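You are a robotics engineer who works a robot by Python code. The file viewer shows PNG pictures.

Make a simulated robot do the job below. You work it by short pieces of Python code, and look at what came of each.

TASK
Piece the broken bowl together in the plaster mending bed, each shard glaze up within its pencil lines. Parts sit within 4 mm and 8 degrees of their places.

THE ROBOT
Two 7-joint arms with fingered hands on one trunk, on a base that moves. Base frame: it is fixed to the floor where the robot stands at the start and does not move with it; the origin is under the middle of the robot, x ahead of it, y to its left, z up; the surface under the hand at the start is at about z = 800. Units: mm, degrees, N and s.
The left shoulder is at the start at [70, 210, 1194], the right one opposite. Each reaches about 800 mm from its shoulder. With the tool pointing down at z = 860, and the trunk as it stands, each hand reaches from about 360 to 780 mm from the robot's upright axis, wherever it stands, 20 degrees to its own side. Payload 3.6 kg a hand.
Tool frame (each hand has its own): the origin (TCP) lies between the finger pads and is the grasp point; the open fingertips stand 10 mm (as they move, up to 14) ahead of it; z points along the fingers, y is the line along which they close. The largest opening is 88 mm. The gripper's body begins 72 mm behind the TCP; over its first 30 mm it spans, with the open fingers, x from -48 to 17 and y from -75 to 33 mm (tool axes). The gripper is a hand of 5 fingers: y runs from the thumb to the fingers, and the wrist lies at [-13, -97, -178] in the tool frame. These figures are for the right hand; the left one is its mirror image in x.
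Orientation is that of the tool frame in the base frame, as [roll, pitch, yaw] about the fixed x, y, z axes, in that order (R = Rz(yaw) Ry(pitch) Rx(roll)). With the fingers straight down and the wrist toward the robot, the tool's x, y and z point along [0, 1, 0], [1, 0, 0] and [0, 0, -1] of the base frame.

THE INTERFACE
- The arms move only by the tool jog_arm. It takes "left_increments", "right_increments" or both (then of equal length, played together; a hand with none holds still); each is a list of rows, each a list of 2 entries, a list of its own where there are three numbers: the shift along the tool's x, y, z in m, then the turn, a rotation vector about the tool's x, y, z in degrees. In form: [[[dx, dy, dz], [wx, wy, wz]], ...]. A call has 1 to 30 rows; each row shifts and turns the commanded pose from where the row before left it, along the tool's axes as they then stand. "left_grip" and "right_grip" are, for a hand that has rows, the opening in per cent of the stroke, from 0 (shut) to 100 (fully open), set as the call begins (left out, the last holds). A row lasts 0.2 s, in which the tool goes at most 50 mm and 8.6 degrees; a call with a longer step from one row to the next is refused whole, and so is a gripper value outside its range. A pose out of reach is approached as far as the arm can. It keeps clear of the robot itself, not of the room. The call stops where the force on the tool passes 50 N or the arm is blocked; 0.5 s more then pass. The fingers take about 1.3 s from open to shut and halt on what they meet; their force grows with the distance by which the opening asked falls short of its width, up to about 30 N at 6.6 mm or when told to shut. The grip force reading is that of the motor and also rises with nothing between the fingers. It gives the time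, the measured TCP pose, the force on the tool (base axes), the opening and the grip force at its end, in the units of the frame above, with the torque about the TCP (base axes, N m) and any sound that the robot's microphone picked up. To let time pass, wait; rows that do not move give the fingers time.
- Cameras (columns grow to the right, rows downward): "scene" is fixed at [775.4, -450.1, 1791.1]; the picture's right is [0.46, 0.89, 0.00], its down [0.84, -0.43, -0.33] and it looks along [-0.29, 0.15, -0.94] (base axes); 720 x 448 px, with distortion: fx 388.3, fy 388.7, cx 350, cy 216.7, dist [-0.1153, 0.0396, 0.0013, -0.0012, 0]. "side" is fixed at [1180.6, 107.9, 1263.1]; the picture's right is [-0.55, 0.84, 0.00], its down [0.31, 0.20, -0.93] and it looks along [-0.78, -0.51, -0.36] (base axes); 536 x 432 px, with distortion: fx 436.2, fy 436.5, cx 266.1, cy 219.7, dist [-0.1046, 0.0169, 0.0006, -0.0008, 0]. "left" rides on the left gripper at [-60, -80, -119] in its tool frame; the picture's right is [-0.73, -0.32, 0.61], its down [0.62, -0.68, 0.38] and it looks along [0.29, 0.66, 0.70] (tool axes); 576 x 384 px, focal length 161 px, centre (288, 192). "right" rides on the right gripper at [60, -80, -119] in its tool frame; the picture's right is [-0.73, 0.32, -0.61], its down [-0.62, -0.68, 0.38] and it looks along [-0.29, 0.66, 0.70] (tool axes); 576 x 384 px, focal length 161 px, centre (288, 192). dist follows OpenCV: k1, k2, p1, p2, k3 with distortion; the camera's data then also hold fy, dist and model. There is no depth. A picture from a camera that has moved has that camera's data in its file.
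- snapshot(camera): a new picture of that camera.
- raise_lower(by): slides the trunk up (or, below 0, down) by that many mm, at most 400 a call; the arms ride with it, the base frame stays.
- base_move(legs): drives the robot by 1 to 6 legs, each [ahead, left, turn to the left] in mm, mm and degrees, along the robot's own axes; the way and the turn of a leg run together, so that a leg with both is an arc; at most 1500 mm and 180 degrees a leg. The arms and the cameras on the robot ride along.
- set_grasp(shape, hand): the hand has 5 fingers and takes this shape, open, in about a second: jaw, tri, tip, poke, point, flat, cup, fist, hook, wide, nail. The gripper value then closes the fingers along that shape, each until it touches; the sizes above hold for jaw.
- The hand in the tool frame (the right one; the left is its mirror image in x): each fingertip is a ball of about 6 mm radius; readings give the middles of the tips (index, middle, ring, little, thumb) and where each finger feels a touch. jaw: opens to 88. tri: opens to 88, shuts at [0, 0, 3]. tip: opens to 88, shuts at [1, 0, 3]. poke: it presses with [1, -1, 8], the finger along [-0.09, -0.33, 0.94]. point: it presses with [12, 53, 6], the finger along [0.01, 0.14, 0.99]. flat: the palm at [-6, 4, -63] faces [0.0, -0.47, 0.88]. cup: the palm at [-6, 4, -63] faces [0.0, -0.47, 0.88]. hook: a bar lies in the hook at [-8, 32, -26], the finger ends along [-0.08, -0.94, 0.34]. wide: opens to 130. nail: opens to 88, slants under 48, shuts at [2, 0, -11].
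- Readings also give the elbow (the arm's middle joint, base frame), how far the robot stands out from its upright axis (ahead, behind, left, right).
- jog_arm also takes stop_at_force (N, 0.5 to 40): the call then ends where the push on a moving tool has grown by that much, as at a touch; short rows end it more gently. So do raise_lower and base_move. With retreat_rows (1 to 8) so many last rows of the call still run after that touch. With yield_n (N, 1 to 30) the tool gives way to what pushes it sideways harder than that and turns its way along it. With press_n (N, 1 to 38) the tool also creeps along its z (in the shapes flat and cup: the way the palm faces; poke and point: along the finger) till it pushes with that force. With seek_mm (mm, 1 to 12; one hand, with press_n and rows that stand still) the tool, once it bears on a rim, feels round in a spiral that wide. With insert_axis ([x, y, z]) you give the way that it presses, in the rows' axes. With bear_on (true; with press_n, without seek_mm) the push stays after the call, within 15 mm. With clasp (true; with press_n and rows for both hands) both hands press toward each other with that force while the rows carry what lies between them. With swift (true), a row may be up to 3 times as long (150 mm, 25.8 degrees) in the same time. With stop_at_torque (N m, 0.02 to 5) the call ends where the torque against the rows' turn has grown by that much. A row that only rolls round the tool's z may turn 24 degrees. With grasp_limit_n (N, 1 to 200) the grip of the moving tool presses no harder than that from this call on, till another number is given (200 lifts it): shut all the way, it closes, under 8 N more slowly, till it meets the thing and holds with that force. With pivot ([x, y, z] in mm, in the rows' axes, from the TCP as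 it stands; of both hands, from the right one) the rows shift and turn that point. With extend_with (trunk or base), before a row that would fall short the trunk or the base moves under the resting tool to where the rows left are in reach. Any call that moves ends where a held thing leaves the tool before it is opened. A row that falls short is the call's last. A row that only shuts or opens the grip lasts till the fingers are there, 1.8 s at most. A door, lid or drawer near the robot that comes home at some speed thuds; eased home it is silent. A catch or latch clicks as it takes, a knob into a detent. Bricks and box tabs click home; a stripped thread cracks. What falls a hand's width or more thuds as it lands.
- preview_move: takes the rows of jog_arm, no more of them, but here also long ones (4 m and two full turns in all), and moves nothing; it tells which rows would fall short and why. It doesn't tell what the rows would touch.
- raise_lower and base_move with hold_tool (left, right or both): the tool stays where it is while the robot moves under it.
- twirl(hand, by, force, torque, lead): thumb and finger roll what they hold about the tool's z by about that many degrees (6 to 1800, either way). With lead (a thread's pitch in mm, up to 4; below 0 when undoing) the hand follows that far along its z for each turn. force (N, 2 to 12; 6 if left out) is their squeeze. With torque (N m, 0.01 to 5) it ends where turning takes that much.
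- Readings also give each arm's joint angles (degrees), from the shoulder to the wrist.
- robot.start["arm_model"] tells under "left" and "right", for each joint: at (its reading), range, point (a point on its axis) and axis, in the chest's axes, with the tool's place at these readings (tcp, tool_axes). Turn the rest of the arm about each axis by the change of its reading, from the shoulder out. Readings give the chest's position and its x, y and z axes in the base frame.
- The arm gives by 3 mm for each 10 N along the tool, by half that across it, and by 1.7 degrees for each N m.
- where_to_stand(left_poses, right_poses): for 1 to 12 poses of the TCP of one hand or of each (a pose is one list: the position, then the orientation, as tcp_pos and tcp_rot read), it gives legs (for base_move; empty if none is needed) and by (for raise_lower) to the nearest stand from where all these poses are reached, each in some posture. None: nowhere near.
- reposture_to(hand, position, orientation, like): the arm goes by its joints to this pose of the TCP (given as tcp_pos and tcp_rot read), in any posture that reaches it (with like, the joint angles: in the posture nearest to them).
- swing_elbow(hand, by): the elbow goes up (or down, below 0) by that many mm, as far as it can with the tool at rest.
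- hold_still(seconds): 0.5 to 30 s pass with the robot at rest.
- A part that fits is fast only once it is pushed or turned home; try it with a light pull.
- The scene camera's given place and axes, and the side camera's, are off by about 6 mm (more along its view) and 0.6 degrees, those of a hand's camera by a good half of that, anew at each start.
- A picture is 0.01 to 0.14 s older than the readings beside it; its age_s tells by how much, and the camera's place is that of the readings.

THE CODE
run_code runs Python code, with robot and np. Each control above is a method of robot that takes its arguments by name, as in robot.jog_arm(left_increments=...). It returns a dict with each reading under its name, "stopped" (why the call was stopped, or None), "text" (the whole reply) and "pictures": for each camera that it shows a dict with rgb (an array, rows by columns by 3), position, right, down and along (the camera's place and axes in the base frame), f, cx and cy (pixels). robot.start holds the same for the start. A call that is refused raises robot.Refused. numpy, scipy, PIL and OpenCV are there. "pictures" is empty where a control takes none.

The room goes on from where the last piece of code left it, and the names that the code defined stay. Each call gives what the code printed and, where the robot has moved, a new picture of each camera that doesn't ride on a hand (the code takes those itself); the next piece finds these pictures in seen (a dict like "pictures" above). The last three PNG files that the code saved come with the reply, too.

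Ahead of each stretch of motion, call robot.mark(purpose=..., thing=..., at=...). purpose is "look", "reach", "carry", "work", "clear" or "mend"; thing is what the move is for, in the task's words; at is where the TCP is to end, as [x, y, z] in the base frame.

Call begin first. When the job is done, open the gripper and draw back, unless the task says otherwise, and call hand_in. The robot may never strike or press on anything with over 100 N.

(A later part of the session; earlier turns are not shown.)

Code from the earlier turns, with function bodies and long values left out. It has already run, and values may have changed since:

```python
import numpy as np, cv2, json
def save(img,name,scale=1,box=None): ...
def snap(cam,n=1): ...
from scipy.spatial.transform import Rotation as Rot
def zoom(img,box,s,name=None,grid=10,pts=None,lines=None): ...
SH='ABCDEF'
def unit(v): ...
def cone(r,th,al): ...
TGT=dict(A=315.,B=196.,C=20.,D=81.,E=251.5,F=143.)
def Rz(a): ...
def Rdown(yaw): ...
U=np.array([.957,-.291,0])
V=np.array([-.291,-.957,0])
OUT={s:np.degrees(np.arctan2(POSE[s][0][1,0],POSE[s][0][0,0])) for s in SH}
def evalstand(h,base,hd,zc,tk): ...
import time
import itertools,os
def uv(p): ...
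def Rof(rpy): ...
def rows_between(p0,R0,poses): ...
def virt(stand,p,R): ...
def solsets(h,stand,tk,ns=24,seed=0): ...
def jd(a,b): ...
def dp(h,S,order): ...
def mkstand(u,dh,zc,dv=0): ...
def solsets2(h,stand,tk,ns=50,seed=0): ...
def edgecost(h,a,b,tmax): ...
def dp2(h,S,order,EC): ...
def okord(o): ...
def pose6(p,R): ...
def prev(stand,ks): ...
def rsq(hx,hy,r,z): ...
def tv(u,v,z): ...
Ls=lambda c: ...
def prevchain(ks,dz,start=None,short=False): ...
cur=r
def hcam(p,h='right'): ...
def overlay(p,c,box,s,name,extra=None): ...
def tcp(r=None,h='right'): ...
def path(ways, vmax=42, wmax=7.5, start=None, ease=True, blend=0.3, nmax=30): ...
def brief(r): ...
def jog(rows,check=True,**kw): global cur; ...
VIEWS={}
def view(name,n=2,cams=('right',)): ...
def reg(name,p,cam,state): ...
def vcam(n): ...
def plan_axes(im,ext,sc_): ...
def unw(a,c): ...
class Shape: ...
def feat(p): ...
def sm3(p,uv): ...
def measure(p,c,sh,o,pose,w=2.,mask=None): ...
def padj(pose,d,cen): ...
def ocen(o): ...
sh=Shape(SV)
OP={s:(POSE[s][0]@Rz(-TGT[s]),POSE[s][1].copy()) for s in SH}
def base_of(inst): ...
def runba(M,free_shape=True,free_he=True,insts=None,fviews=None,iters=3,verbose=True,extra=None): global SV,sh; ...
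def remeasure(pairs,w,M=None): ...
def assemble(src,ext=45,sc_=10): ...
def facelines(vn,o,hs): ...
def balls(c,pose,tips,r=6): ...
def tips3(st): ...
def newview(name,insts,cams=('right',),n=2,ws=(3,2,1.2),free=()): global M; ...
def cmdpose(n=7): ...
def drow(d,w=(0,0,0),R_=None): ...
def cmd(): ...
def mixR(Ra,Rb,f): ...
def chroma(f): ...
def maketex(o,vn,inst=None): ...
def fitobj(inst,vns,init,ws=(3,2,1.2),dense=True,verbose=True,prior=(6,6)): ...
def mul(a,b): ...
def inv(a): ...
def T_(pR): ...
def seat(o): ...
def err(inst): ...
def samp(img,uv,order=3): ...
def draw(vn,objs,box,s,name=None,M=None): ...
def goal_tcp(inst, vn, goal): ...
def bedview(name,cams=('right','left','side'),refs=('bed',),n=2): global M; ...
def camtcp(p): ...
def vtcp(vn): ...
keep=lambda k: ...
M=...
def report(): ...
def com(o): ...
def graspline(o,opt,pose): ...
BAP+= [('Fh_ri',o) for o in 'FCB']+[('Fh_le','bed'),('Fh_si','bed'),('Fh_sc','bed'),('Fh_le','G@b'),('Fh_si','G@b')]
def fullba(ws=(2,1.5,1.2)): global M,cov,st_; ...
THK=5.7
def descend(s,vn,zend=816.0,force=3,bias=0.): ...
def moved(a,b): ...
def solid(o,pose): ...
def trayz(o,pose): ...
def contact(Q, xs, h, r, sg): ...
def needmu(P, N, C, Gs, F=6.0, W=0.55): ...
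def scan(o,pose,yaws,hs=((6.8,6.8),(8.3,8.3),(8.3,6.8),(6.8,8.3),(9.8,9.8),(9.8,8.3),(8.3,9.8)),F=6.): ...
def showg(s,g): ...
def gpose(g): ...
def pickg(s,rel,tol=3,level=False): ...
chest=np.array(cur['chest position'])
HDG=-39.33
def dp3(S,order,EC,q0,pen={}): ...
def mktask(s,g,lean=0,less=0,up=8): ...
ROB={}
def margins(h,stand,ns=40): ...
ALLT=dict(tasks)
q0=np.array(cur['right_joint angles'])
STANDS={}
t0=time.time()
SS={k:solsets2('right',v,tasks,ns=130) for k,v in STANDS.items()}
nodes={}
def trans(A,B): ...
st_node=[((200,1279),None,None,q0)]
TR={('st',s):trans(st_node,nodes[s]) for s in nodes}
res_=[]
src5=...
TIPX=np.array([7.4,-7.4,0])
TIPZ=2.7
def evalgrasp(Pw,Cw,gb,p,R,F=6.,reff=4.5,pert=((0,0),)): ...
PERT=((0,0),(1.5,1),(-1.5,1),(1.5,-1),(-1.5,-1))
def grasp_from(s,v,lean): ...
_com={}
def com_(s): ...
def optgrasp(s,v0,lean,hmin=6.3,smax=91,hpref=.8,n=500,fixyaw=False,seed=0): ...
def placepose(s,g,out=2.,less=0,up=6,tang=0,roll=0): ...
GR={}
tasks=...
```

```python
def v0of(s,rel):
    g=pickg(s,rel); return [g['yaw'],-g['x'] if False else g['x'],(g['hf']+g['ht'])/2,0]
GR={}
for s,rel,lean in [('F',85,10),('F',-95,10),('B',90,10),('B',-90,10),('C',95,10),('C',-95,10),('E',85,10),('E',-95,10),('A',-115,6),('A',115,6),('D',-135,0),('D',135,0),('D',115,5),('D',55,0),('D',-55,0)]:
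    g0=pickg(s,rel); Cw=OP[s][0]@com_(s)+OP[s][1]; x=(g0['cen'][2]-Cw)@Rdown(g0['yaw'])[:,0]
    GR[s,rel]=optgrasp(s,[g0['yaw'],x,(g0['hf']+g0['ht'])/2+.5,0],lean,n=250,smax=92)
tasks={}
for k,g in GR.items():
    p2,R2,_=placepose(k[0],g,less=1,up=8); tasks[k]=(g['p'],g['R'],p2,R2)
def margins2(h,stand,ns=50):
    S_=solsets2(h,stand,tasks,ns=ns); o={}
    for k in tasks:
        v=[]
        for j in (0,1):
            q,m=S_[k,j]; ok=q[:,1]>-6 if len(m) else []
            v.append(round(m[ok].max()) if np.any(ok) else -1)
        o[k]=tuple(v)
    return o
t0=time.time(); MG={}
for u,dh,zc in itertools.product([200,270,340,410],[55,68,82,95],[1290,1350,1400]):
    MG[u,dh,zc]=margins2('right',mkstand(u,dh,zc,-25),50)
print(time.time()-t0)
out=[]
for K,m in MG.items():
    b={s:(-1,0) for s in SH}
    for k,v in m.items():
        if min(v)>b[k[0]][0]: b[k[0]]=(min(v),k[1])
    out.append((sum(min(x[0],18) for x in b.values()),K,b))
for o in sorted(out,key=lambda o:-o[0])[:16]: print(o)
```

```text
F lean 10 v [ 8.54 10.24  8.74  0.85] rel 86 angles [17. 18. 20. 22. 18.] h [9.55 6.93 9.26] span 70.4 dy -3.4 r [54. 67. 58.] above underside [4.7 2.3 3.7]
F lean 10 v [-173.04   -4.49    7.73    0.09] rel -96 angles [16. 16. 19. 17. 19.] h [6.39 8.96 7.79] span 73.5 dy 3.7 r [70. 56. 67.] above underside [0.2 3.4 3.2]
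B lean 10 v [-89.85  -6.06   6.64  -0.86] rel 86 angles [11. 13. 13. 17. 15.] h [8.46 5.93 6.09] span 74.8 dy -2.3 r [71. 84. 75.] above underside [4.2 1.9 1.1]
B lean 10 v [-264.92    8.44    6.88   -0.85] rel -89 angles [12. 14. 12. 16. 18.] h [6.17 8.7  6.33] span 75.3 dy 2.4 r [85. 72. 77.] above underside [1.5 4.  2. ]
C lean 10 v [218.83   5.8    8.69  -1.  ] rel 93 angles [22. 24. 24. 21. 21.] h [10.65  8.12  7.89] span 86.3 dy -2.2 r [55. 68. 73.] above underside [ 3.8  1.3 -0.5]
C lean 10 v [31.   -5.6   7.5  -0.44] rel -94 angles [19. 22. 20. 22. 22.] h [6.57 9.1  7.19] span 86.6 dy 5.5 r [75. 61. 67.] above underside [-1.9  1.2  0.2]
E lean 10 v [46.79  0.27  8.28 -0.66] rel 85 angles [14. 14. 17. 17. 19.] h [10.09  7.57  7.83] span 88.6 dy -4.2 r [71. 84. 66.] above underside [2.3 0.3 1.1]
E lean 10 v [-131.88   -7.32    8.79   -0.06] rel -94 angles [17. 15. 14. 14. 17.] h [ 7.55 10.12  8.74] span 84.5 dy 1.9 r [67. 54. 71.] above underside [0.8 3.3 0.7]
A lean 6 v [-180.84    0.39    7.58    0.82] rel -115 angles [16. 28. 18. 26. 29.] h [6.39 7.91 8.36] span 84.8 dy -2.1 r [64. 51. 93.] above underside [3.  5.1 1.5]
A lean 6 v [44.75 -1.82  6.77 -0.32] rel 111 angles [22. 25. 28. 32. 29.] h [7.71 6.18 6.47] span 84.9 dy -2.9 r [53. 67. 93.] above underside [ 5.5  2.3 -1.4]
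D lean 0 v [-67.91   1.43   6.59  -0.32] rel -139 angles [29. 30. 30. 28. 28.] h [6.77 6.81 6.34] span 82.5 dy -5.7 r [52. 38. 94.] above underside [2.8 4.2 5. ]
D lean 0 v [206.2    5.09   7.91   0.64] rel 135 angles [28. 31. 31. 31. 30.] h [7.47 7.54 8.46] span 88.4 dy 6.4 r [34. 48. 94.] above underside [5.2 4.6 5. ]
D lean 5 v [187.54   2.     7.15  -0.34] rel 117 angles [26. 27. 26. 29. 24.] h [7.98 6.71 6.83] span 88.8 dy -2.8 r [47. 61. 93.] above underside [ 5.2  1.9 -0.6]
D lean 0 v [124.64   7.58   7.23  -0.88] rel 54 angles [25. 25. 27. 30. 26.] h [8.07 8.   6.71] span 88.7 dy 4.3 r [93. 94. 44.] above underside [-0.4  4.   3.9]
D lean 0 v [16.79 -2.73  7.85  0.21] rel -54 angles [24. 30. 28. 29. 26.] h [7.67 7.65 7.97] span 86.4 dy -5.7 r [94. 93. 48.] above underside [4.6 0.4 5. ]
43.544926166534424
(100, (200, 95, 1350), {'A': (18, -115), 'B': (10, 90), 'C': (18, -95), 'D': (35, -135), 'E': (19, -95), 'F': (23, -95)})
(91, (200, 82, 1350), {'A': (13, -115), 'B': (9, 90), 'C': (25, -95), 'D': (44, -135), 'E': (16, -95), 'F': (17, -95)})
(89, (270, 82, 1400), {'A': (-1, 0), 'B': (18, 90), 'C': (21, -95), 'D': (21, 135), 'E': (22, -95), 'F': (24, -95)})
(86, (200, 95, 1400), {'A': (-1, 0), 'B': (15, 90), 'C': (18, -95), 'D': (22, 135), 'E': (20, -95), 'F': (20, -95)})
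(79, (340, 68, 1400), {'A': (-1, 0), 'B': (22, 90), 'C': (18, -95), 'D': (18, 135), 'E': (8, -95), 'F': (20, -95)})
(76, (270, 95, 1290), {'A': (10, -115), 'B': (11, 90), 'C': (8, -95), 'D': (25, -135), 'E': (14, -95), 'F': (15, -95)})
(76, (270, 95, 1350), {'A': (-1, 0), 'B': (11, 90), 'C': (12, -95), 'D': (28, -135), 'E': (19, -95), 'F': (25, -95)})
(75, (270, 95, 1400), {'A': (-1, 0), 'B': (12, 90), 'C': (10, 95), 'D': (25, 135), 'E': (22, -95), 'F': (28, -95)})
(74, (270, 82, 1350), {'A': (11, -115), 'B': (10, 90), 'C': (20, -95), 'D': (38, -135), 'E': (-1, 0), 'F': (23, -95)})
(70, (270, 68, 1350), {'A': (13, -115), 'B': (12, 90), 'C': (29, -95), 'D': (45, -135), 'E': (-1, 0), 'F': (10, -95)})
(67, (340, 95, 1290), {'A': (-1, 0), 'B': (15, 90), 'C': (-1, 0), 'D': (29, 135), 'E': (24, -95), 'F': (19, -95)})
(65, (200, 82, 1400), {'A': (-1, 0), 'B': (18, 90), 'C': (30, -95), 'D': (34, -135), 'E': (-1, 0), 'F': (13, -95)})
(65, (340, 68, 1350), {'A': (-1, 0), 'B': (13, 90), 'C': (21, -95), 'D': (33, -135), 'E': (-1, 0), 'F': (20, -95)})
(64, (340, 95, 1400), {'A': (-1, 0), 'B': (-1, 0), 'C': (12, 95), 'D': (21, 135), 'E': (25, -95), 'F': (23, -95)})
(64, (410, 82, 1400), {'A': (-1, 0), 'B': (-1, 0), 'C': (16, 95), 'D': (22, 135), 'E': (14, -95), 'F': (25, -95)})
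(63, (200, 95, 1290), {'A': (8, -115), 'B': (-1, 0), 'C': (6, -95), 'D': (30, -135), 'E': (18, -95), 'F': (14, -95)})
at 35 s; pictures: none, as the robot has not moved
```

```python
ALLT=dict(tasks)
tasks={k:ALLT[k] for k in [('F',-95),('B',90),('C',-95),('C',95),('E',-95),('E',85),('A',-115),('D',-135),('D',135),('D',115)]}
RS7={}; t0=time.time()
for u,dh,zc in itertools.product([160,200,240],[84,92,100],[1340,1375,1400]):
    S_=solsets2('right',mkstand(u,dh,zc,-22),tasks,ns=130)
    for k in S_: ok=S_[k][0][:,1]>-6 if len(S_[k][1]) else np.zeros(0,bool); S_[k]=(S_[k][0][ok],S_[k][1][ok])
    EC={}; RS7[u,dh,zc]=min([dp3(S_,'F'+''.join(p),EC,q0) for p in itertools.permutations('BCDEA') if p[-1] in 'AD'],key=lambda a:a[0])
print(time.time()-t0)
best=sorted(RS7,key=lambda k:RS7[k][0])
for k in best[:10]:
    if RS7[k][1]: print(k,round(RS7[k][0]),[(a[0][0]+str(a[0][1]),round(min(a[3:5]))) for a in RS7[k][1]])
for k in best[:3]:
    print(k)
    for a in RS7[k][1]: print('  ',a[0],a[1].round(),a[2].round(),round(a[3]),round(a[4]),round(a[5]),round(a[6]))
```

```text
41.62306761741638
(160, 100, 1340) 3912 [('F-95', 8), ('D-135', 12), ('C-95', 8), ('B90', 14), ('E-95', 13), ('A-115', 13)]
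(200, 92, 1340) 4425 [('F-95', 18), ('E85', 6), ('C-95', 14), ('D-135', 12), ('B90', 9), ('A-115', 7)]
(160, 92, 1340) 4470 [('F-95', 17), ('E85', 6), ('C-95', 18), ('D-135', 14), ('B90', 11), ('A-115', 15)]
(160, 92, 1375) 4562 [('F-95', 13), ('C-95', 20), ('D-135', 16), ('E-95', 8), ('B90', 11), ('A-115', 17)]
(200, 84, 1375) 4680 [('F-95', 9), ('B90', 7), ('C-95', 19), ('A-115', 6), ('E-95', 8), ('D-135', 25)]
(160, 84, 1340) 4692 [('F-95', 6), ('B90', 8), ('C-95', 22), ('D-135', 36), ('E85', 11), ('A-115', 16)]
(200, 92, 1375) 5089 [('F-95', 15), ('B90', 6), ('C-95', 18), ('D-135', 13), ('E-95', 11), ('A-115', 6)]
(240, 84, 1340) 5268 [('F-95', 10), ('B90', 12), ('E-95', 21), ('D-135', 9), ('C-95', 17), ('A-115', 14)]
(200, 84, 1340) 5296 [('F-95', 8), ('B90', 12), ('C-95', 21), ('D-135', 35), ('E85', 8), ('A-115', 15)]
(240, 92, 1340) 5429 [('F-95', 21), ('A-115', 9), ('C-95', 11), ('E-95', 17), ('B90', 8), ('D-135', 26)]
(160, 100, 1340)
   ('F', -95) [  46.  105. -127.  126.   63.  -56. -168.] [ -9.  84. -32.  67. 143. -69. -95.] 12 8 109 196
   ('D', -135) [-41.  19.  87.  72.  61. -55. -33.] [ 86.  15. 128. 105. -54. -71. -78.] 33 12 226 204
   ('C', -95) [ 101.  105.  125.   95. -111.  -74.  129.] [ 84.   8. 134. 107. -17. -58. -81.] 15 8 406 564
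   ('B', 90) [ 100.  109.  127.   92.  -55.  -75. -133.] [ 75.  -2. 124. 110. -25. -29. -82.] 14 21 290 232
   ('E', -95) [ 40.  15. 127. 111. -37. -55. -19.] [ 78.  16. 125.  64.  42.  61. -37.] 13 18 124 231
   ('A', -115) [103.  96. 139.  59. -18.  29. -87.] [  80.    0.  120.   88.   80.   32. -100.] 13 25 233 198
(200, 92, 1340)
   ('F', -95) [  39.  100. -118.  130. -123.   61.   17.] [ 33.  84. -74.  77. -41.  64.  90.] 22 18 351 193
   ('E', 85) [   6.   94. -110.   67.   21.   68.   10.] [-26.  99. -34. 107. -15. -35. 106.] 6 45 126 346
   ('C', -95) [ -59.   80.  -77.   98. -109.  -75.  124.] [-33.  70.  -2. 113.  11. -52. 117.] 14 34 365 516
   ('D', -135) [-41.  18.  79.  79.  62. -55. -31.] [ 86.   3. 129. 111. -51. -72. -81.] 33 12 175 211
   ('B', 90) [ 104.  104.  123.   95.  -57.  -78. -138.] [  88.   -4.  136.  115.    1.  -27. -120.] 11 9 294 282
   ('A', -115) [  13.   37.  125.   68.  120.   70. -135.] [  95.   -1.  140.   94. -133.  -13.   98.] 19 7 225 366
(160, 92, 1340)
   ('F', -95) [  44.   98. -116.  128. -116.   67.   14.] [  62.   78. -104.   69.  -36.   66.   89.] 22 17 407 204
   ('E', 85) [  36.   96. -127.   68.    9.   65.   22.] [ 11.  90. -58. 102.   1. -33.  81.] 6 50 104 312
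   ('C', -95) [ -56.   86.  -76.  104. -107.  -71.  124.] [-14.  70. -17. 107.  15. -52. 114.] 18 34 404 474
   ('D', -135) [-40.  20.  75.  82.  57. -54. -23.] [ 87.   1. 128. 105. -53. -68. -74.] 34 14 172 234
   ('B', 90) [ 111.   97.  117.  101.  -52.  -78. -139.] [  89.   -5.  136.  109.    0.  -19. -120.] 11 11 345 337
   ('A', -115) [  21.   36.  122.   71.  114.   69. -133.] [  90.   -4.  133.   85. -131.  -24.  103.] 20 15 236 360
at 35 s; pictures: none, as the robot has not moved
```

```python
tasks={k:ALLT[k] for k in [('F',-95),('F',85),('B',90),('C',-95),('C',95),('E',-95),('E',85),('A',-115),('A',115),('D',-135),('D',135),('D',115),('D',-55)]}
STANDS={}
for u in [200,290,380,470]:
    for zc in [1279,1350,1400]:
        for dh in (68,84):
            STANDS[u,zc,dh]=(chest*[1,1,0]+(u-200)*U+(20*V if dh==84 else 0),HDG+dh-68,zc)
t0=time.time(); SS={k:solsets2('right',v,tasks,ns=110) for k,v in STANDS.items()}; print(time.time()-t0)
def nat(q): return (q[:,1]>-6)&~((q[:,0]>45)&(q[:,2]>60))
nodes={}
for K,S_ in SS.items():
    for k in tasks:
        (q1,m1),(q2,m2)=S_[k,0],S_[k,1]
        if len(q1) and len(q2):
            E=edgecost('right',q1,q2,40)*1.3+np.clip(20-m2,0,None)*15+np.clip(18-m1,0,None)[:,None]*10+(~nat(q1))[:,None]*1000+(~nat(q2))*1000
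            idx=np.dstack(np.unravel_index(np.argsort(E.ravel())[:4],E.shape))[0]
            for i,j in idx:
                if E[i,j]<800: nodes.setdefault(k[0],[]).append((K,k,q1[i],q2[j],m1[i],m2[j],E[i,j]))
print({s:len(v) for s,v in nodes.items()})
for k in tasks:
    c_=[n for n in nodes.get(k[0],[]) if n[1]==k]
    if c_: n=min(c_,key=lambda n:n[6]); print(k,n[0],n[2].round(),n[3].round(),round(n[4]),round(n[5]),round(n[6]))
def trans(A,B):
    E=edgecost('right',np.array([a[3] for a in A]),np.array([b[2] for b in B]),55)
    ua=np.array([a[0] for a in A]); ub=np.array([b[0] for b in B]); d=abs(ua[:,None]-ub[None]); 
    return E+((d[...,0]+d[...,2])>0)*130+d[...,0]*.2+(d[...,1]>0)*60
st_node=[((200,1279,68),None,None,q0)]
TR={('st',s):trans(st_node,nodes[s]) for s in nodes}
for a in nodes:
    for b in nodes:
        if a!=b: TR[a,b]=trans(nodes[a],nodes[b])
res_=[]
for p in itertools.permutations('FBCDEA'):
    if p[0]!='F': continue
    c=np.zeros(1); prev_='st'; back=[]
    for s in p:
        T=c[:,None]+TR[prev_,s]; back.append(T.argmin(0)); c=T.min(0)+np.array([n[6] for n in nodes[s]]); prev_=s
    i=c.argmin(); pa=[]; tot=c[i]
    for s,bk in zip(p[::-1],back[::-1]): pa.append(nodes[s][i]); i=bk[i]
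    res_.append((tot,''.join(p),pa[::-1]))
res_.sort(key=lambda a:a[0])
for tot,o,pa in res_[:2]+[r for r in res_ if r[1][-1]=='A'][:2]:
    print(round(tot),o)
    for n in pa: print('   ',n[0],n[1],n[2].round(),n[3].round(),round(n[4]),round(n[5]),round(n[6]))
```

```text
45.32476878166199
{'C': 50, 'E': 38, 'A': 12, 'D': 158, 'F': 85, 'B': 35}
('F', -95) (380, 1400, 84) [ -45.   87.  -62.  113. -150.   42.   31.] [-28.  85. -30.  84. -39.  55.  72.] 22 20 225
('F', 85) (200, 1400, 84) [  35.   92. -137.   99.   58.   41.   -4.] [  78.   49. -132.   79.  -99.   80.  -41.] 12 7 640
('B', 90) (200, 1400, 84) [ -47.   -4.   76.   87. -106.   44.  149.] [  0.  -2.  33. 100. -33. -67.  17.] 26 22 271
('C', -95) (200, 1350, 68) [  17.  102. -115.  104. -145.  -40.  154.] [ 39.  54. -66.  93.  20. -49. 101.] 24 39 333
('C', 95) (470, 1400, 84) [-55.  50. -85.  72. 145.  69.  73.] [-36.  89. -26.  90. -43.  54.  -1.] 19 18 622
('E', -95) (470, 1279, 84) [ -45.   98.  -94.  103.  -33.  -45. -120.] [ -32.  121.  -36.  122.   84.  -54. -142.] 28 20 213
('E', 85) (200, 1279, 84) [  43.  106. -112.   74.  -18.   70.   37.] [-10.  97. -31. 110.  13. -32.  69.] 12 42 311
('A', -115) (200, 1350, 68) [  74.   83. -137.   60.  -90.   58.  -55.] [  82.   32. -123.   66. -110.   70.   -6.] 17 17 243
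('D', -135) (200, 1279, 68) [  65.  104. -111.   85.   93.   -9.   12.] [ 76.  67. -99. 100.  79. -46.  61.] 20 43 159
('D', 135) (290, 1400, 68) [  57.   79. -124.   66. -116.   42.  -47.] [  82.   43. -131.   78.  -81.   68.  -50.] 23 18 268
('D', 115) (470, 1279, 84) [  24.  103. -137.   74.  -66.    5.  -59.] [-18. 120. -45. 131. -85.  50. -24.] 18 21 308
3490 FAECDB
    (290, 1400, 84) ('F', -95) [  40.   89. -131.  118. -133.   51.   20.] [  67.   76. -126.   74.  -27.   56.   73.] 17 24 236
    (200, 1350, 68) ('A', -115) [  74.   83. -137.   60.  -90.   58.  -55.] [  82.   32. -123.   66. -110.   70.   -6.] 17 17 243
    (200, 1279, 68) ('E', 85) [  76.   90. -117.   68.  -42.   80.   56.] [  83.   68. -114.   98.   29.  -32.   47.] 7 37 325
    (200, 1400, 68) ('C', -95) [  20.   92. -120.   95. -138.  -42.  150.] [ 27.  46. -53.  84.  15. -45.  93.] 23 44 337
    (200, 1400, 68) ('D', -135) [-17.  39.  39.  64.  58. -44. -26.] [ 16.  40. -24.  83.  51. -63.  36.] 10 26 253
    (200, 1400, 68) ('B', 90) [-37.   6.  66.  92.  59. -49. -21.] [  10.    1.   14.   87.  145.   68. -158.] 32 21 327
3588 FDAECB
    (290, 1350, 84) ('F', -95) [  33.  100. -121.  127.   47.  -56. -165.] [ 47.  85. -93.  83. 137. -62. -95.] 15 22 289
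    (200, 1350, 68) ('D', -135) [  58.   92. -120.   74.   80.    5.   33.] [  78.   60. -115.   91.   79.  -31.   62.] 21 31 191
    (200, 1350, 68) ('A', -115) [  74.   83. -137.   60.  -90.   58.  -55.] [  82.   32. -123.   66. -110.   70.   -6.] 17 17 243
    (200, 1279, 68) ('E', 85) [  76.   90. -117.   68.  -42.   80.   56.] [  83.   68. -114.   98.   29.  -32.   47.] 7 37 325
    (200, 1400, 68) ('C', -95) [  20.   92. -120.   95. -138.  -42.  150.] [ 27.  46. -53.  84.  15. -45.  93.] 23 44 337
    (200, 1400, 68) ('B', 90) [-37.   6.  66.  92.  59. -49. -21.] [  10.    1.   14.   87.  145.   68. -158.] 32 21 327
3646 FEBDCA
    (380, 1279, 84) ('F', -95) [  21.  115. -126.  134. -151.   44.   18.] [ 16. 107. -72. 102. -31.  57.  74.] 12 27 296
    (200, 1279, 84) ('E', 85) [  43.  106. -112.   74.  -18.   70.   37.] [-10.  97. -31. 110.  13. -32.  69.] 12 42 311
    (200, 1400, 84) ('B', 90) [-59.   1.  61.  87.  85. -30. -27.] [  -1.    0.   31.  100.  148.   69. -160.] 15 19 303
    (200, 1400, 84) ('D', -135) [-41.  31.  56.  66.  72. -38. -31.] [-14.  46.   3.  97.  52. -60.  41.] 23 28 172
    (200, 1400, 68) ('C', -95) [  20.   92. -120.   95. -138.  -42.  150.] [ 38.  50. -71.  84.  15. -43. 105.] 23 46 339
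    (200, 1350, 68) ('A', -115) [  74.   83. -137.   60.  -90.   58.  -55.] [  82.   32. -123.   66. -110.   70.   -6.] 17 17 243
3840 FECBDA
    (290, 1400, 84) ('F', -95) [  40.   89. -131.  118. -133.   51.   20.] [  67.   76. -126.   74.  -27.   56.   73.] 17 24 236
    (200, 1279, 68) ('E', 85) [  76.   90. -117.   68.  -42.   80.   56.] [  83.   68. -114.   98.   29.  -32.   47.] 7 37 325
    (200, 1400, 68) ('C', -95) [  20.   92. -120.   95. -138.  -42.  150.] [ 27.  46. -53.  84.  15. -45.  93.] 23 44 337
    (200, 1400, 68) ('B', 90) [-37.   6.  66.  92.  59. -49. -21.] [  10.    1.   14.   87.  145.   68. -158.] 32 21 327
    (200, 1400, 84) ('D', -135) [-41.  31.  56.  66.  72. -38. -31.] [  0.  72. -36.  97.  62. -36.  62.] 23 48 221
    (200, 1350, 68) ('A', -115) [  74.   83. -137.   60.  -90.   58.  -55.] [  82.   32. -123.   66. -110.   70.   -6.] 17 17 243
at 35 s; pictures: none, as the robot has not moved
```

```python
STANDS={}
for u in [200,260,320,380,440]:
    for zc in [1300,1350,1390]:
        for dh in (68,84,96):
            STANDS[u,zc,dh]=(chest*[1,1,0]+(u-200)*U+{68:0,84:20,96:20}[dh]*V,HDG+dh-68,zc)
tasks={k:ALLT[k] for k in [('F',-95),('B',90),('C',-95),('E',-95),('E',85),('A',-115),('D',-135),('D',135),('D',115)]}
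t0=time.time(); SS={k:solsets2('right',v,tasks,ns=110) for k,v in STANDS.items()}; print(time.time()-t0)
nodes={}
for K,S_ in SS.items():
    for k in tasks:
        (q1,m1),(q2,m2)=S_[k,0],S_[k,1]
        if len(q1) and len(q2):
            E=edgecost('right',q1,q2,40)*1.3+np.clip(20-m2,0,None)*15+np.clip(18-m1,0,None)[:,None]*10+(~nat(q1))[:,None]*1000+(~nat(q2))*1000
            idx=np.dstack(np.unravel_index(np.argsort(E.ravel())[:3],E.shape))[0]
            for i,j in idx:
                if E[i,j]<650: nodes.setdefault(k[0],[]).append((K,k,q1[i],q2[j],m1[i],m2[j],E[i,j]))
def trans(A,B):
    E=edgecost('right',np.array([a[3] for a in A]),np.array([b[2] for b in B]),55)
    ua=np.array([a[0] for a in A]); ub=np.array([b[0] for b in B]); d=abs(ua[:,None]-ub[None]); 
    return E+((d[...,0]+d[...,2])>0)*250+d[...,0]*.2+(d[...,1]>0)*120
st_node=[((200,1279,68),None,None,q0)]
TR={('st',s):trans(st_node,nodes[s]) for s in nodes}
for a in nodes:
    for b in nodes:
        if a!=b: TR[a,b]=trans(nodes[a],nodes[b])
res_=[]
for p in itertools.permutations('FBCDEA'):
    if p[-1] not in 'AD' or p.index('B')>max(p.index('F'),p.index('E')): continue
    c=np.zeros(1); prev_='st'; back=[]
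    for s in p:
        T=c[:,None]+TR[prev_,s]; back.append(T.argmin(0)); c=T.min(0)+np.array([n[6] for n in nodes[s]]); prev_=s
    i=c.argmin(); pa=[]; tot=c[i]
    for s,bk in zip(p[::-1],back[::-1]): pa.append(nodes[s][i]); i=bk[i]
    res_.append((tot,''.join(p),pa[::-1]))
res_.sort(key=lambda a:a[0])
for tot,o,pa in res_[:2]+[r for r in res_ if r[1][-1]=='A'][:2]+[r for r in res_ if r[1][-1]=='A' and r[1][0]=='B'][:2]:
    print(round(tot),o)
    for n in pa: print('   ',n[0],n[1],n[2].round(),n[3].round(),round(n[4]),round(n[5]),round(n[6]))
```

```text
58.07410216331482
4219 FBDCEA
    (320, 1390, 84) ('F', -95) [  28.   91. -125.  119.   41.  -49. -157.] [  24.   83.  -76.   80.  139.  -58. -101.] 19 22 241
    (200, 1390, 68) ('B', 90) [-37.   6.  67.  94.  58. -51. -21.] [  10.    1.   13.   89.  145.   70. -159.] 31 19 381
    (200, 1390, 68) ('D', -135) [-18.  38.  40.  66.  57. -45. -25.] [ 16.  41. -25.  85.  52. -64.  38.] 26 25 172
    (200, 1390, 68) ('C', -95) [  21.   94. -120.   97. -140.  -42.  150.] [ 38.  51. -70.  86.  16. -44. 104.] 24 45 332
    (200, 1300, 68) ('E', 85) [  84.   87. -132.   65.  -36.   77.   52.] [  81.   66. -115.   95.   25.  -31.   52.] 6 36 323
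    (200, 1300, 68) ('A', -115) [  77.   94. -123.   69. -103.   71.  -55.] [  90.   34. -126.   73. -107.   73.   -6.] 18 14 303
4227 BDFECA
    (200, 1390, 68) ('B', 90) [-60.  21.  46.  94.  67. -26.   0.] [  10.    1.   13.   89.  145.   70. -159.] 14 19 334
    (200, 1390, 68) ('D', -135) [-18.  38.  40.  66.  57. -45. -25.] [ 16.  41. -25.  85.  52. -64.  38.] 26 25 172
    (200, 1300, 96) ('F', -95) [  34.  112. -116.  134. -121.   57.   10.] [ 31.  94. -76.  80. -34.  66.  85.] 18 17 283
    (200, 1300, 68) ('E', 85) [  84.   87. -132.   65.  -36.   77.   52.] [ 67.  68. -97.  95.  28. -33.  42.] 6 53 335
    (200, 1350, 68) ('C', -95) [  17.  102. -115.  104. -145.  -40.  154.] [ 39.  54. -66.  93.  20. -49. 101.] 24 39 333
    (200, 1350, 68) ('A', -115) [  74.   83. -137.   60.  -90.   58.  -55.] [  82.   32. -123.   66. -110.   70.   -6.] 17 17 243
4219 FBDCEA
    (320, 1390, 84) ('F', -95) [  28.   91. -125.  119.   41.  -49. -157.] [  24.   83.  -76.   80.  139.  -58. -101.] 19 22 241
    (200, 1390, 68) ('B', 90) [-37.   6.  67.  94.  58. -51. -21.] [  10.    1.   13.   89.  145.   70. -159.] 31 19 381
    (200, 1390, 68) ('D', -135) [-18.  38.  40.  66.  57. -45. -25.] [ 16.  41. -25.  85.  52. -64.  38.] 26 25 172
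    (200, 1390, 68) ('C', -95) [  21.   94. -120.   97. -140.  -42.  150.] [ 38.  51. -70.  86.  16. -44. 104.] 24 45 332
    (200, 1300, 68) ('E', 85) [  84.   87. -132.   65.  -36.   77.   52.] [  81.   66. -115.   95.   25.  -31.   52.] 6 36 323
    (200, 1300, 68) ('A', -115) [  77.   94. -123.   69. -103.   71.  -55.] [  90.   34. -126.   73. -107.   73.   -6.] 18 14 303
4227 BDFECA
    (200, 1390, 68) ('B', 90) [-60.  21.  46.  94.  67. -26.   0.] [  10.    1.   13.   89.  145.   70. -159.] 14 19 334
    (200, 1390, 68) ('D', -135) [-18.  38.  40.  66.  57. -45. -25.] [ 16.  41. -25.  85.  52. -64.  38.] 26 25 172
    (200, 1300, 96) ('F', -95) [  34.  112. -116.  134. -121.   57.   10.] [ 31.  94. -76.  80. -34.  66.  85.] 18 17 283
    (200, 1300, 68) ('E', 85) [  84.   87. -132.   65.  -36.   77.   52.] [ 67.  68. -97.  95.  28. -33.  42.] 6 53 335
    (200, 1350, 68) ('C', -95) [  17.  102. -115.  104. -145.  -40.  154.] [ 39.  54. -66.  93.  20. -49. 101.] 24 39 333
    (200, 1350, 68) ('A', -115) [  74.   83. -137.   60.  -90.   58.  -55.] [  82.   32. -123.   66. -110.   70.   -6.] 17 17 243
4227 BDFECA
    (200, 1390, 68) ('B', 90) [-60.  21.  46.  94.  67. -26.   0.] [  10.    1.   13.   89.  145.   70. -159.] 14 19 334
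    (200, 1390, 68) ('D', -135) [-18.  38.  40.  66.  57. -45. -25.] [ 16.  41. -25.  85.  52. -64.  38.] 26 25 172
    (200, 1300, 96) ('F', -95) [  34.  112. -116.  134. -121.   57.   10.] [ 31.  94. -76.  80. -34.  66.  85.] 18 17 283
    (200, 1300, 68) ('E', 85) [  84.   87. -132.   65.  -36.   77.   52.] [ 67.  68. -97.  95.  28. -33.  42.] 6 53 335
    (200, 1350, 68) ('C', -95) [  17.  102. -115.  104. -145.  -40.  154.] [ 39.  54. -66.  93.  20. -49. 101.] 24 39 333
    (200, 1350, 68) ('A', -115) [  74.   83. -137.   60.  -90.   58.  -55.] [  82.   32. -123.   66. -110.   70.   -6.] 17 17 243
4286 BDCFEA
    (200, 1390, 68) ('B', 90) [-60.  21.  46.  94.  67. -26.   0.] [  10.    1.   13.   89.  145.   70. -159.] 14 19 334
    (200, 1390, 68) ('D', -135) [-18.  38.  40.  66.  57. -45. -25.] [ 16.  41. -25.  85.  52. -64.  38.] 26 25 172
    (200, 1390, 68) ('C', -95) [  21.   94. -120.   97. -140.  -42.  150.] [ 38.  51. -70.  86.  16. -44. 104.] 24 45 332
    (200, 1300, 96) ('F', -95) [  34.  112. -116.  134. -121.   57.   10.] [ 31.  94. -76.  80. -34.  66.  85.] 18 17 283
    (200, 1300, 68) ('E', 85) [  84.   87. -132.   65.  -36.   77.   52.] [  81.   66. -115.   95.   25.  -31.   52.] 6 36 323
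    (200, 1300, 68) ('A', -115) [  77.   94. -123.   69. -103.   71.  -55.] [  90.   34. -126.   73. -107.   73.   -6.] 18 14 303
at 35 s; pictures: none, as the robot has not moved
```

```python
def virt2(stand,p,R):
    b,hd,zc=stand; ch=np.array(cur['chest position']); Ra=Rz(np.degrees(np.arctan2(cur['chest axes'][0][1],cur['chest axes'][0][0]))-hd)
    return Ra@(p-np.r_[b[:2],zc])+ch,Ra@R
def prev2(stand,ks,pre=[]):
    poses=list(pre); lab=['pre']*len(pre)
    for k in ks:
        p1,R1,p2,R2=ALLT[k]; up=np.array([0,0,100.])
        L=[(p1+up*.5,R1),(p1,R1),(p1+up*1.1,R1),(p2+up*.6,R2),(p2,R2),(p2+up*.6,R2)]
        poses+=[virt2(stand,*a) for a in L]; lab+=[k[0]+x for x in ['h','p','l','H','P','L']]
    try:
        t=robot.preview_move(right_increments=rows_between(*tcp(),poses))['text'].split('\n')[0]
        if 'every' in t: return 'ok'
        import re
        rows=re.search(r'row ([\d, ]+)',t).group(1); return [lab[int(i)-1] for i in rows.replace(',',' ').split()],t[t.find('('):t.find('degrees')].replace(' (1 is at the shoulder)','')
    except robot.Refused as e: return 'refused '+str(e)[:100]
for u,zc,dh in [(260,1390,84),(290,1390,82),(320,1390,84),(290,1350,90),(350,1370,80)]:
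    stand=(chest*[1,1,0]+(u-200)*U+18*V,HDG+dh-68,zc); print(u,zc,dh)
    pre=[virt2(stand,tcp()[0]+[0,0,110],tcp()[1])]
    for ks in [[('F',-95),('B',90)],[('F',-95),('E',-95)],[('F',-95),('D',135)],[('F',-95),('D',-135),('B',90)],[('F',-95),('D',115)]]:
        print('   ',ks,prev2(stand,ks,pre))
```

```text
260 1390 84
    [('F', -95), ('B', 90)] (['Bh'], '(row 8: joint 5 at its end; short by 368.0 mm and 111.0 ')
    [('F', -95), ('E', -95)] (['Eh', 'Ep', 'El', 'EH', 'EP', 'EL'], '(row 8: joint 5 at its end; short by 93.0 mm and 53.0 ')
    [('F', -95), ('D', 135)] (['Dh', 'Dp', 'Dl', 'DH', 'DP', 'DL'], '(row 8: joint 6, 7 at its end; short by 178.0 mm and 74.0 ')
    [('F', -95), ('D', -135), ('B', 90)] (['Dp'], '(row 9: the arm is stretched; short by 4.0 mm and 0.0 ')
    [('F', -95), ('D', 115)] (['Dh', 'Dp', 'Dl', 'DH', 'DP', 'DL'], '(row 8: joint 6, 7 at its end; short by 149.0 mm and 56.0 ')
290 1390 82
    [('F', -95), ('B', 90)] (['Bh'], '(row 8: joint 5 at its end; short by 375.0 mm and 114.0 ')
    [('F', -95), ('E', -95)] (['Eh', 'Ep', 'El', 'EH', 'EP', 'EL'], '(row 8: joint 5 at its end; short by 83.0 mm and 47.0 ')
    [('F', -95), ('D', 135)] (['Dh', 'Dp', 'Dl', 'DH', 'DP', 'DL'], '(row 8: joint 6, 7 at its end; short by 174.0 mm and 73.0 ')
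    [('F', -95), ('D', -135), ('B', 90)] (['Dp'], '(row 9: the arm is stretched; short by 13.0 mm and 0.0 ')
    [('F', -95), ('D', 115)] (['Dh', 'Dp', 'Dl', 'DH', 'DP', 'DL'], '(row 8: joint 7 at its end; short by 151.0 mm and 57.0 ')
320 1390 84
    [('F', -95), ('B', 90)] (['Bh', 'Bp', 'Bl', 'BH', 'BP', 'BL'], '(row 8: joint 3, 5 at its end; short by 388.0 mm and 117.0 ')
    [('F', -95), ('E', -95)] (['Eh', 'Ep', 'El', 'EH', 'EP', 'EL'], '(row 8: joint 3, 5 at its end; short by 209.0 mm and 116.0 ')
    [('F', -95), ('D', 135)] (['Dh', 'Dp', 'Dl', 'DH', 'DP', 'DL'], '(row 8: joint 7 at its end; short by 183.0 mm and 77.0 ')
    [('F', -95), ('D', -135), ('B', 90)] (['Dh', 'Dp', 'Bp'], '(row 8: joint 5 at its end; short by 321.0 mm and 97.0 ')
    [('F', -95), ('D', 115)] (['Dh', 'Dp', 'Dl', 'DH', 'DP', 'DL'], '(row 8: joint 7 at its end; short by 159.0 mm and 60.0 ')
290 1350 90
    [('F', -95), ('B', 90)] (['Bh', 'Bp', 'Bl', 'BH', 'BP', 'BL'], '(row 8: joint 2, 3 at its end; short by 197.0 mm and 60.0 ')
    [('F', -95), ('E', -95)] (['Eh', 'Ep', 'El', 'EH', 'EP', 'EL'], '(row 8: joint 5 at its end; short by 59.0 mm and 33.0 ')
    [('F', -95), ('D', 135)] (['Dh', 'Dp', 'Dl', 'DH', 'DP', 'DL'], '(row 8: joint 7 at its end; short by 181.0 mm and 76.0 ')
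    [('F', -95), ('D', -135), ('B', 90)] (['BH', 'BP', 'BL'], '(row 17: joint 5 at its end; short by 145.0 mm and 11.0 ')
    [('F', -95), ('D', 115)] (['Dh', 'Dp', 'Dl', 'DH', 'DP', 'DL'], '(row 8: joint 7 at its end; short by 160.0 mm and 60.0 ')
350 1370 80
    [('F', -95), ('B', 90)] (['Bh', 'Bp', 'Bl', 'BH', 'BP', 'BL'], '(row 8: joint 3, 5 at its end; short by 323.0 mm and 98.0 ')
    [('F', -95), ('E', -95)] (['Eh', 'Ep', 'El', 'EH', 'EP', 'EL'], '(row 8: joint 5 at its end; short by 57.0 mm and 32.0 ')
    [('F', -95), ('D', 135)] (['Dh', 'Dp', 'Dl', 'DH', 'DP', 'DL'], '(row 8: joint 7 at its end; short by 176.0 mm and 74.0 ')
    [('F', -95), ('D', -135), ('B', 90)] (['Dh', 'Dp', 'Dl', 'DP', 'BH', 'BP', 'BL'], '(row 8: joint 3, 5 at its end; short by 264.0 mm and 80.0 ')
    [('F', -95), ('D', 115)] (['Dh', 'Dp', 'Dl', 'DH', 'DP', 'DL'], '(row 8: joint 7 at its end; short by 151.0 mm and 57.0 ')
at 35 s; pictures: scene, side
```

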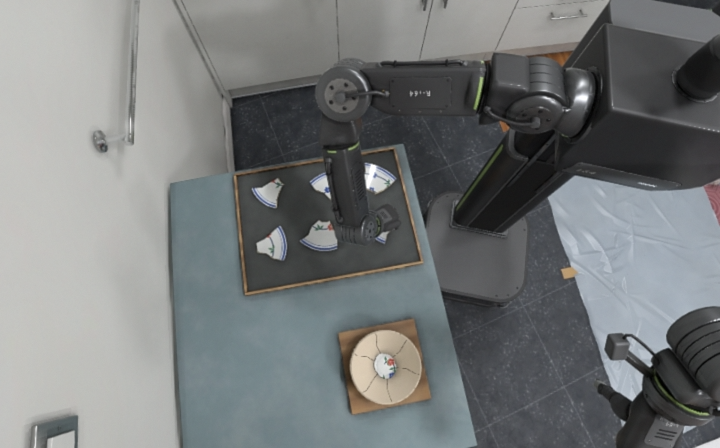

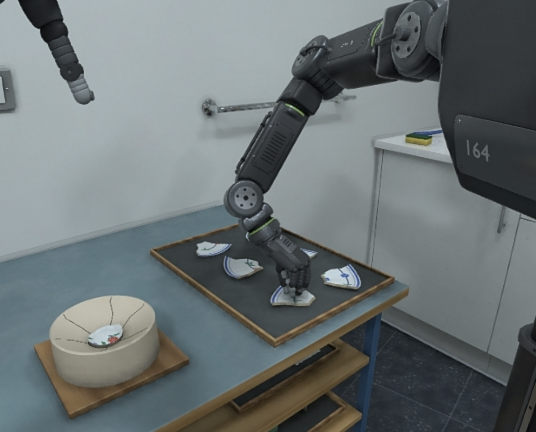

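```python
robot.mark(purpose="mend",thing="bowl shard with the red flower and leaves",at=[535,-257,818])
r=robot.raise_lower(by=106); cur=r; brief(r)
r=robot.base_move(legs=[[68,-1,16]],hold_tool='right'); cur=r; brief(r); print(r['robot x, y, heading'],r['stands out'],uv(np.r_[r['robot x, y, heading'][:2],0]))
newview('Fi',['C','B','E','F'],n=2,free=['F'])
bedview('Fi',cams=('side','scene'))
p=snap('left',1); save(p['rgb'],'b.png',1)
draw('Fi_ri',['F','E','C','B'],(100,100,400,384),3,'a.png',M)
for s in 'F':
    Rm,t=OP[s]; print(s,(cone(np.array([28,58,90]),np.radians(TGT[s]),sh.al)@Rm.T+t).ravel())
```

```text
t 36.7 stop None pos [532.7, -249.4, 930.1] rot [-180.0, 0.0, -169.1] F [-0.1, 0.6, -0.1] T [0.03, 0.02, 0.01] w 0.0 ff 5.6
   tips [[8.4, 4.3, 2.3], [-6.9, 1.9, 3.1], [-0.3, -1.3, 2.5]] q [6.0, 85.9, -58.9, 102.4, 105.5, -63.6, -139.1] chest [652.5, 183.1, 1383.2]
t 40.0 stop None pos [535.7, -249.8, 930.7] rot [-179.9, 0.1, -168.5] F [-0.3, 0.5, -0.8] T [0.02, 0.01, -0.01] w 0.0 ff 6.4
   tips [[8.4, 4.3, 2.3], [-6.9, 1.9, 3.1], [0.7, -1.7, 2.1]] q [4.4, 99.0, -95.6, 106.7, 139.2, -30.0, -173.5] chest [710.9, 147.2, 1383.5]
[710.7, 149.4, -22.8] [603.0, 267.0, 275.0, 590.0] [ 272. -345.]
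{('Fi_ri', 'C'): (38, 0.21), ('Fi_ri', 'B'): (61, 0.13), ('Fi_ri', 'E'): (34, 0.14), ('Fi_ri', 'F'): (70, 0.13)}
vision tcp [ 536.99 -250.16  930.56] [-179.76    0.18 -168.6 ] vs reading [ 1.29 -0.36 -0.14]
{('Fi_si', 'bed'): (95, 0.15), ('Fi_sc', 'bed'): (114, 0.12)}
F [ 525.83 -215.34  814.25  534.04 -249.47  814.19  542.79 -285.88  814.12]
at 41 s; pictures: scene, side, b.png, a.png
```

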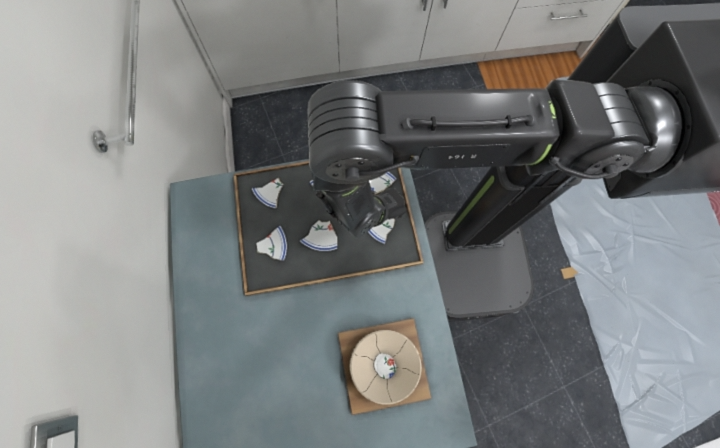

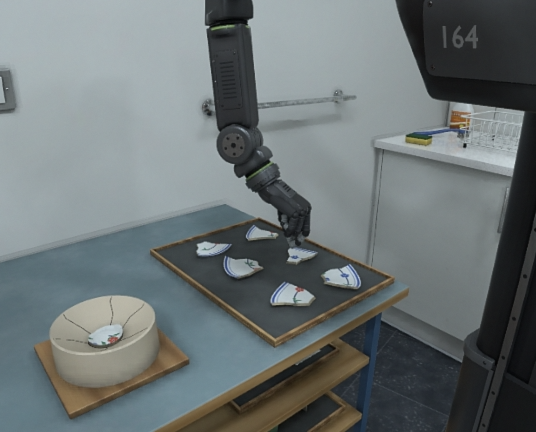

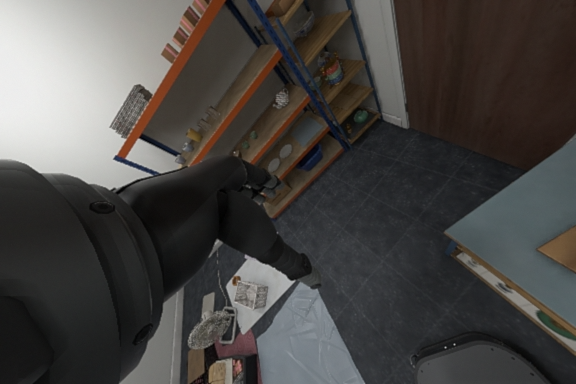

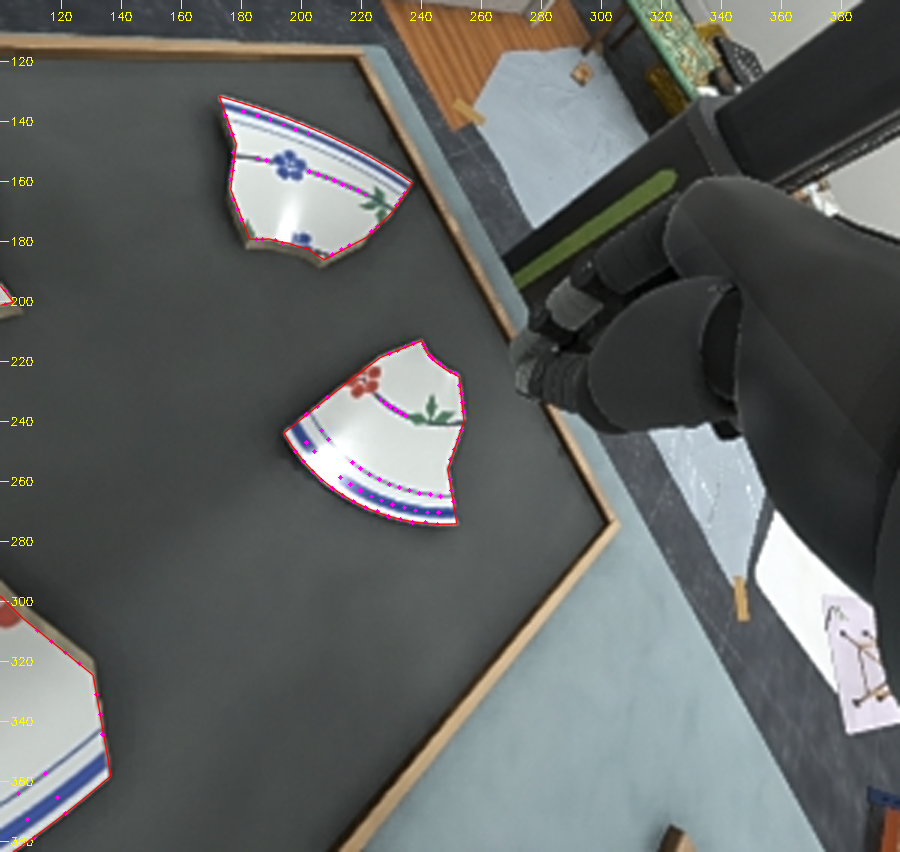

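```python
OP['F@0']=OP['F']; BAP=[(v,'F@0' if o=='F' else o) for v,o in BAP]+[('Fi_ri',o) for o in 'CBEF']+[('Fi_si','bed'),('Fi_si','F'),('Fi_si','G@b'),('Fi_sc','bed'),('Fi_sc','G@b')]
fullba((2,1.5,1.2))
Rm,t=OP['F']; print((cone(np.array([28,58,90]),np.radians(TGT['F']),sh.al)@Rm.T+t).ravel())
g=optgrasp('F',GR['F',-95]['v'],8,n=400,hmin=6.8); GF=g
chest=np.array(cur['chest position']); HDG=np.degrees(np.arctan2(cur['chest axes'][0][1],cur['chest axes'][0][0])); print(chest,HDG)
p2,R2,_=placepose('F',g,less=0,up=6)
tasks={('F',0):(g['p'],g['R'],p2,R2)}
S_=solsets2('right',(chest,HDG,chest[2]),tasks,ns=200)
for j in (0,1): print([(q.round().tolist(),round(m)) for q,m in zip(*S_[('F',0),j])][:8])
p0,R0_=cmd()
rows=path([(g['p']+[0,0,60],g['R']),(g['p']+[0,0,22],g['R'])],start=(p0,R0_),wmax=7); print(len(rows),robot.preview_move(right_increments=rows)['text'])
poses=[(g['p']+[0,0,60],g['R']),(g['p'],g['R']),(g['p']+[0,0,110],g['R']),(p2+[0,0,60],R2),(p2,R2)]
print(robot.preview_move(right_increments=rows_between(p0,R0_,poses))['text'])
```

```text
n 5023 mad px 0.144
n 4997 mad px 0.142
n 4981 mad px 0.139
[ 31.27  89.89  85.82  79.47  -0.04  19.5   79.91  20.    45.01  -0.23  -0.94 -18.43  50.67]
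right [ 4.49 -3.   -1.14  0.19 -0.08 -0.12] [0.76 0.54 0.85 0.05 0.05 0.05]
left [ 1.06  2.79  3.78 -0.14 -0.31  0.24] [0.93 0.79 1.02 0.07 0.08 0.07]
scene [-0.43  8.49  1.55  0.17  0.65 -0.16] [1.47 1.49 1.34 0.08 0.08 0.06]
side [ 1.18 -1.25 -0.57  0.1  -0.26  0.14] [0.94 1.2  0.92 0.04 0.06 0.04]
bed [ 845.86 -409.63  826.01] [0.4  0.43 1.19]
[ 526.25 -215.26  813.6   534.27 -249.43  813.52  542.83 -285.88  813.43]
F lean 8 v [-172.82   -4.98    8.16    0.42] rel -96 angles [18. 20. 20. 19. 20.] h [6.85 8.93 8.41] span 73.2 dy 3.6 r [70. 56. 66.] above underside [0.7 3.3 4. ]
[ 710.9  147.2 1383.5] -23.03682984938392
[([26.0, 92.0, -114.0, 122.0, -133.0, 56.0, 20.0], 30), ([4.0, 92.0, -92.0, 122.0, -133.0, 55.0, 21.0], 29), ([-15.0, 92.0, -73.0, 122.0, -133.0, 55.0, 21.0], 26), ([-36.0, 92.0, -53.0, 122.0, -133.0, 54.0, 22.0], 22), ([38.0, 92.0, -126.0, 122.0, 47.0, -56.0, -160.0], 17), ([-57.0, 93.0, -33.0, 122.0, -133.0, 53.0, 23.0], 17), ([147.0, 88.0, 124.0, 122.0, -133.0, 54.0, 22.0], 16), ([42.0, -11.0, 129.0, 122.0, -47.0, -54.0, 24.0], 14)]
[([72.0, 73.0, -130.0, 70.0, -27.0, 61.0, 76.0], 19), ([59.0, 75.0, -111.0, 70.0, -35.0, 63.0, 81.0], 18), ([52.0, 75.0, -101.0, 70.0, 142.0, -64.0, -98.0], 16), ([43.0, 76.0, -89.0, 70.0, -42.0, 66.0, 84.0], 15), ([34.0, 75.0, -78.0, 70.0, 134.0, -67.0, -94.0], 13), ([29.0, 75.0, -71.0, 70.0, -49.0, 68.0, 87.0], 12), ([21.0, 74.0, -59.0, 70.0, 127.0, -71.0, -91.0], 9), ([15.0, 73.0, -51.0, 70.0, -56.0, 72.0, 90.0], 8)]
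14 every row is in reach
right fingertips at the last pose, as now bent (base frame): [[529.0, -255.0, 838.0], [529.0, -240.0, 840.0], [533.0, -234.0, 899.0], [534.0, -225.0, 904.0], [534.0, -248.0, 840.0]]
every row is in reach
right fingertips at the last pose, as now bent (base frame): [[800.0, -367.0, 879.0], [808.0, -378.0, 873.0], [833.0, -404.0, 921.0], [839.0, -412.0, 922.0], [801.0, -377.0, 878.0]]
at 43 s; pictures: scene, side
```

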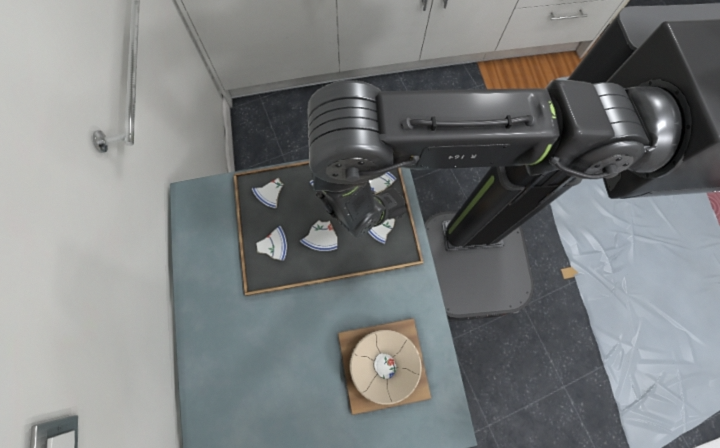

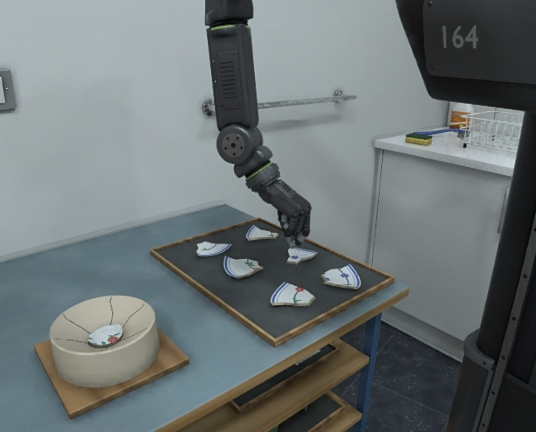

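```python
jog(rows,right_grip=86)
newview('Fj',['C','B','E','F'],n=2)
c=vcam('Fj_ri'); zoom(VIEWS['Fj_ri']['rgb'],(180,140,340,310),6,'a.png',lines=balls(c,(GF['p'],GF['R']),tips3(cur))+facelines('Fj_ri','F',[(0,(255,0,0))]))
print(GF['p'],Rot.from_matrix(GF['R']).as_euler('xyz',degrees=True),cmd()[0])
```

```text
t 48.8 stop None pos [532.0, -247.5, 842.3] rot [-179.4, 8.2, -82.9] F [-0.7, 0.1, 0.4] T [-0.01, 0.01, 0.01] w 76.0 ff 0.0
   tips [[7.3, 44.0, 3.6], [-6.6, 44.1, 3.5], [0.0, -43.3, 2.8]] q [-1.2, 78.6, -87.0, 105.9, 47.6, -53.1, -161.7] chest [710.8, 147.3, 1383.5]
    right joints allow a turn about the tool's z of [150.0, -110.0]
{('Fj_ri', 'B'): (32, 0.21), ('Fj_ri', 'E'): (76, 0.2), ('Fj_ri', 'F'): (71, 0.13)}
vision tcp [ 532.42 -247.1   842.92] [-179.37    8.24  -83.03] vs reading [0.42 0.4  0.62]
[ 531.64 -247.13  819.47] [-179.58    8.    -82.76] [ 532.12 -246.91  841.89]
at 49 s; pictures: scene, side, a.png
```

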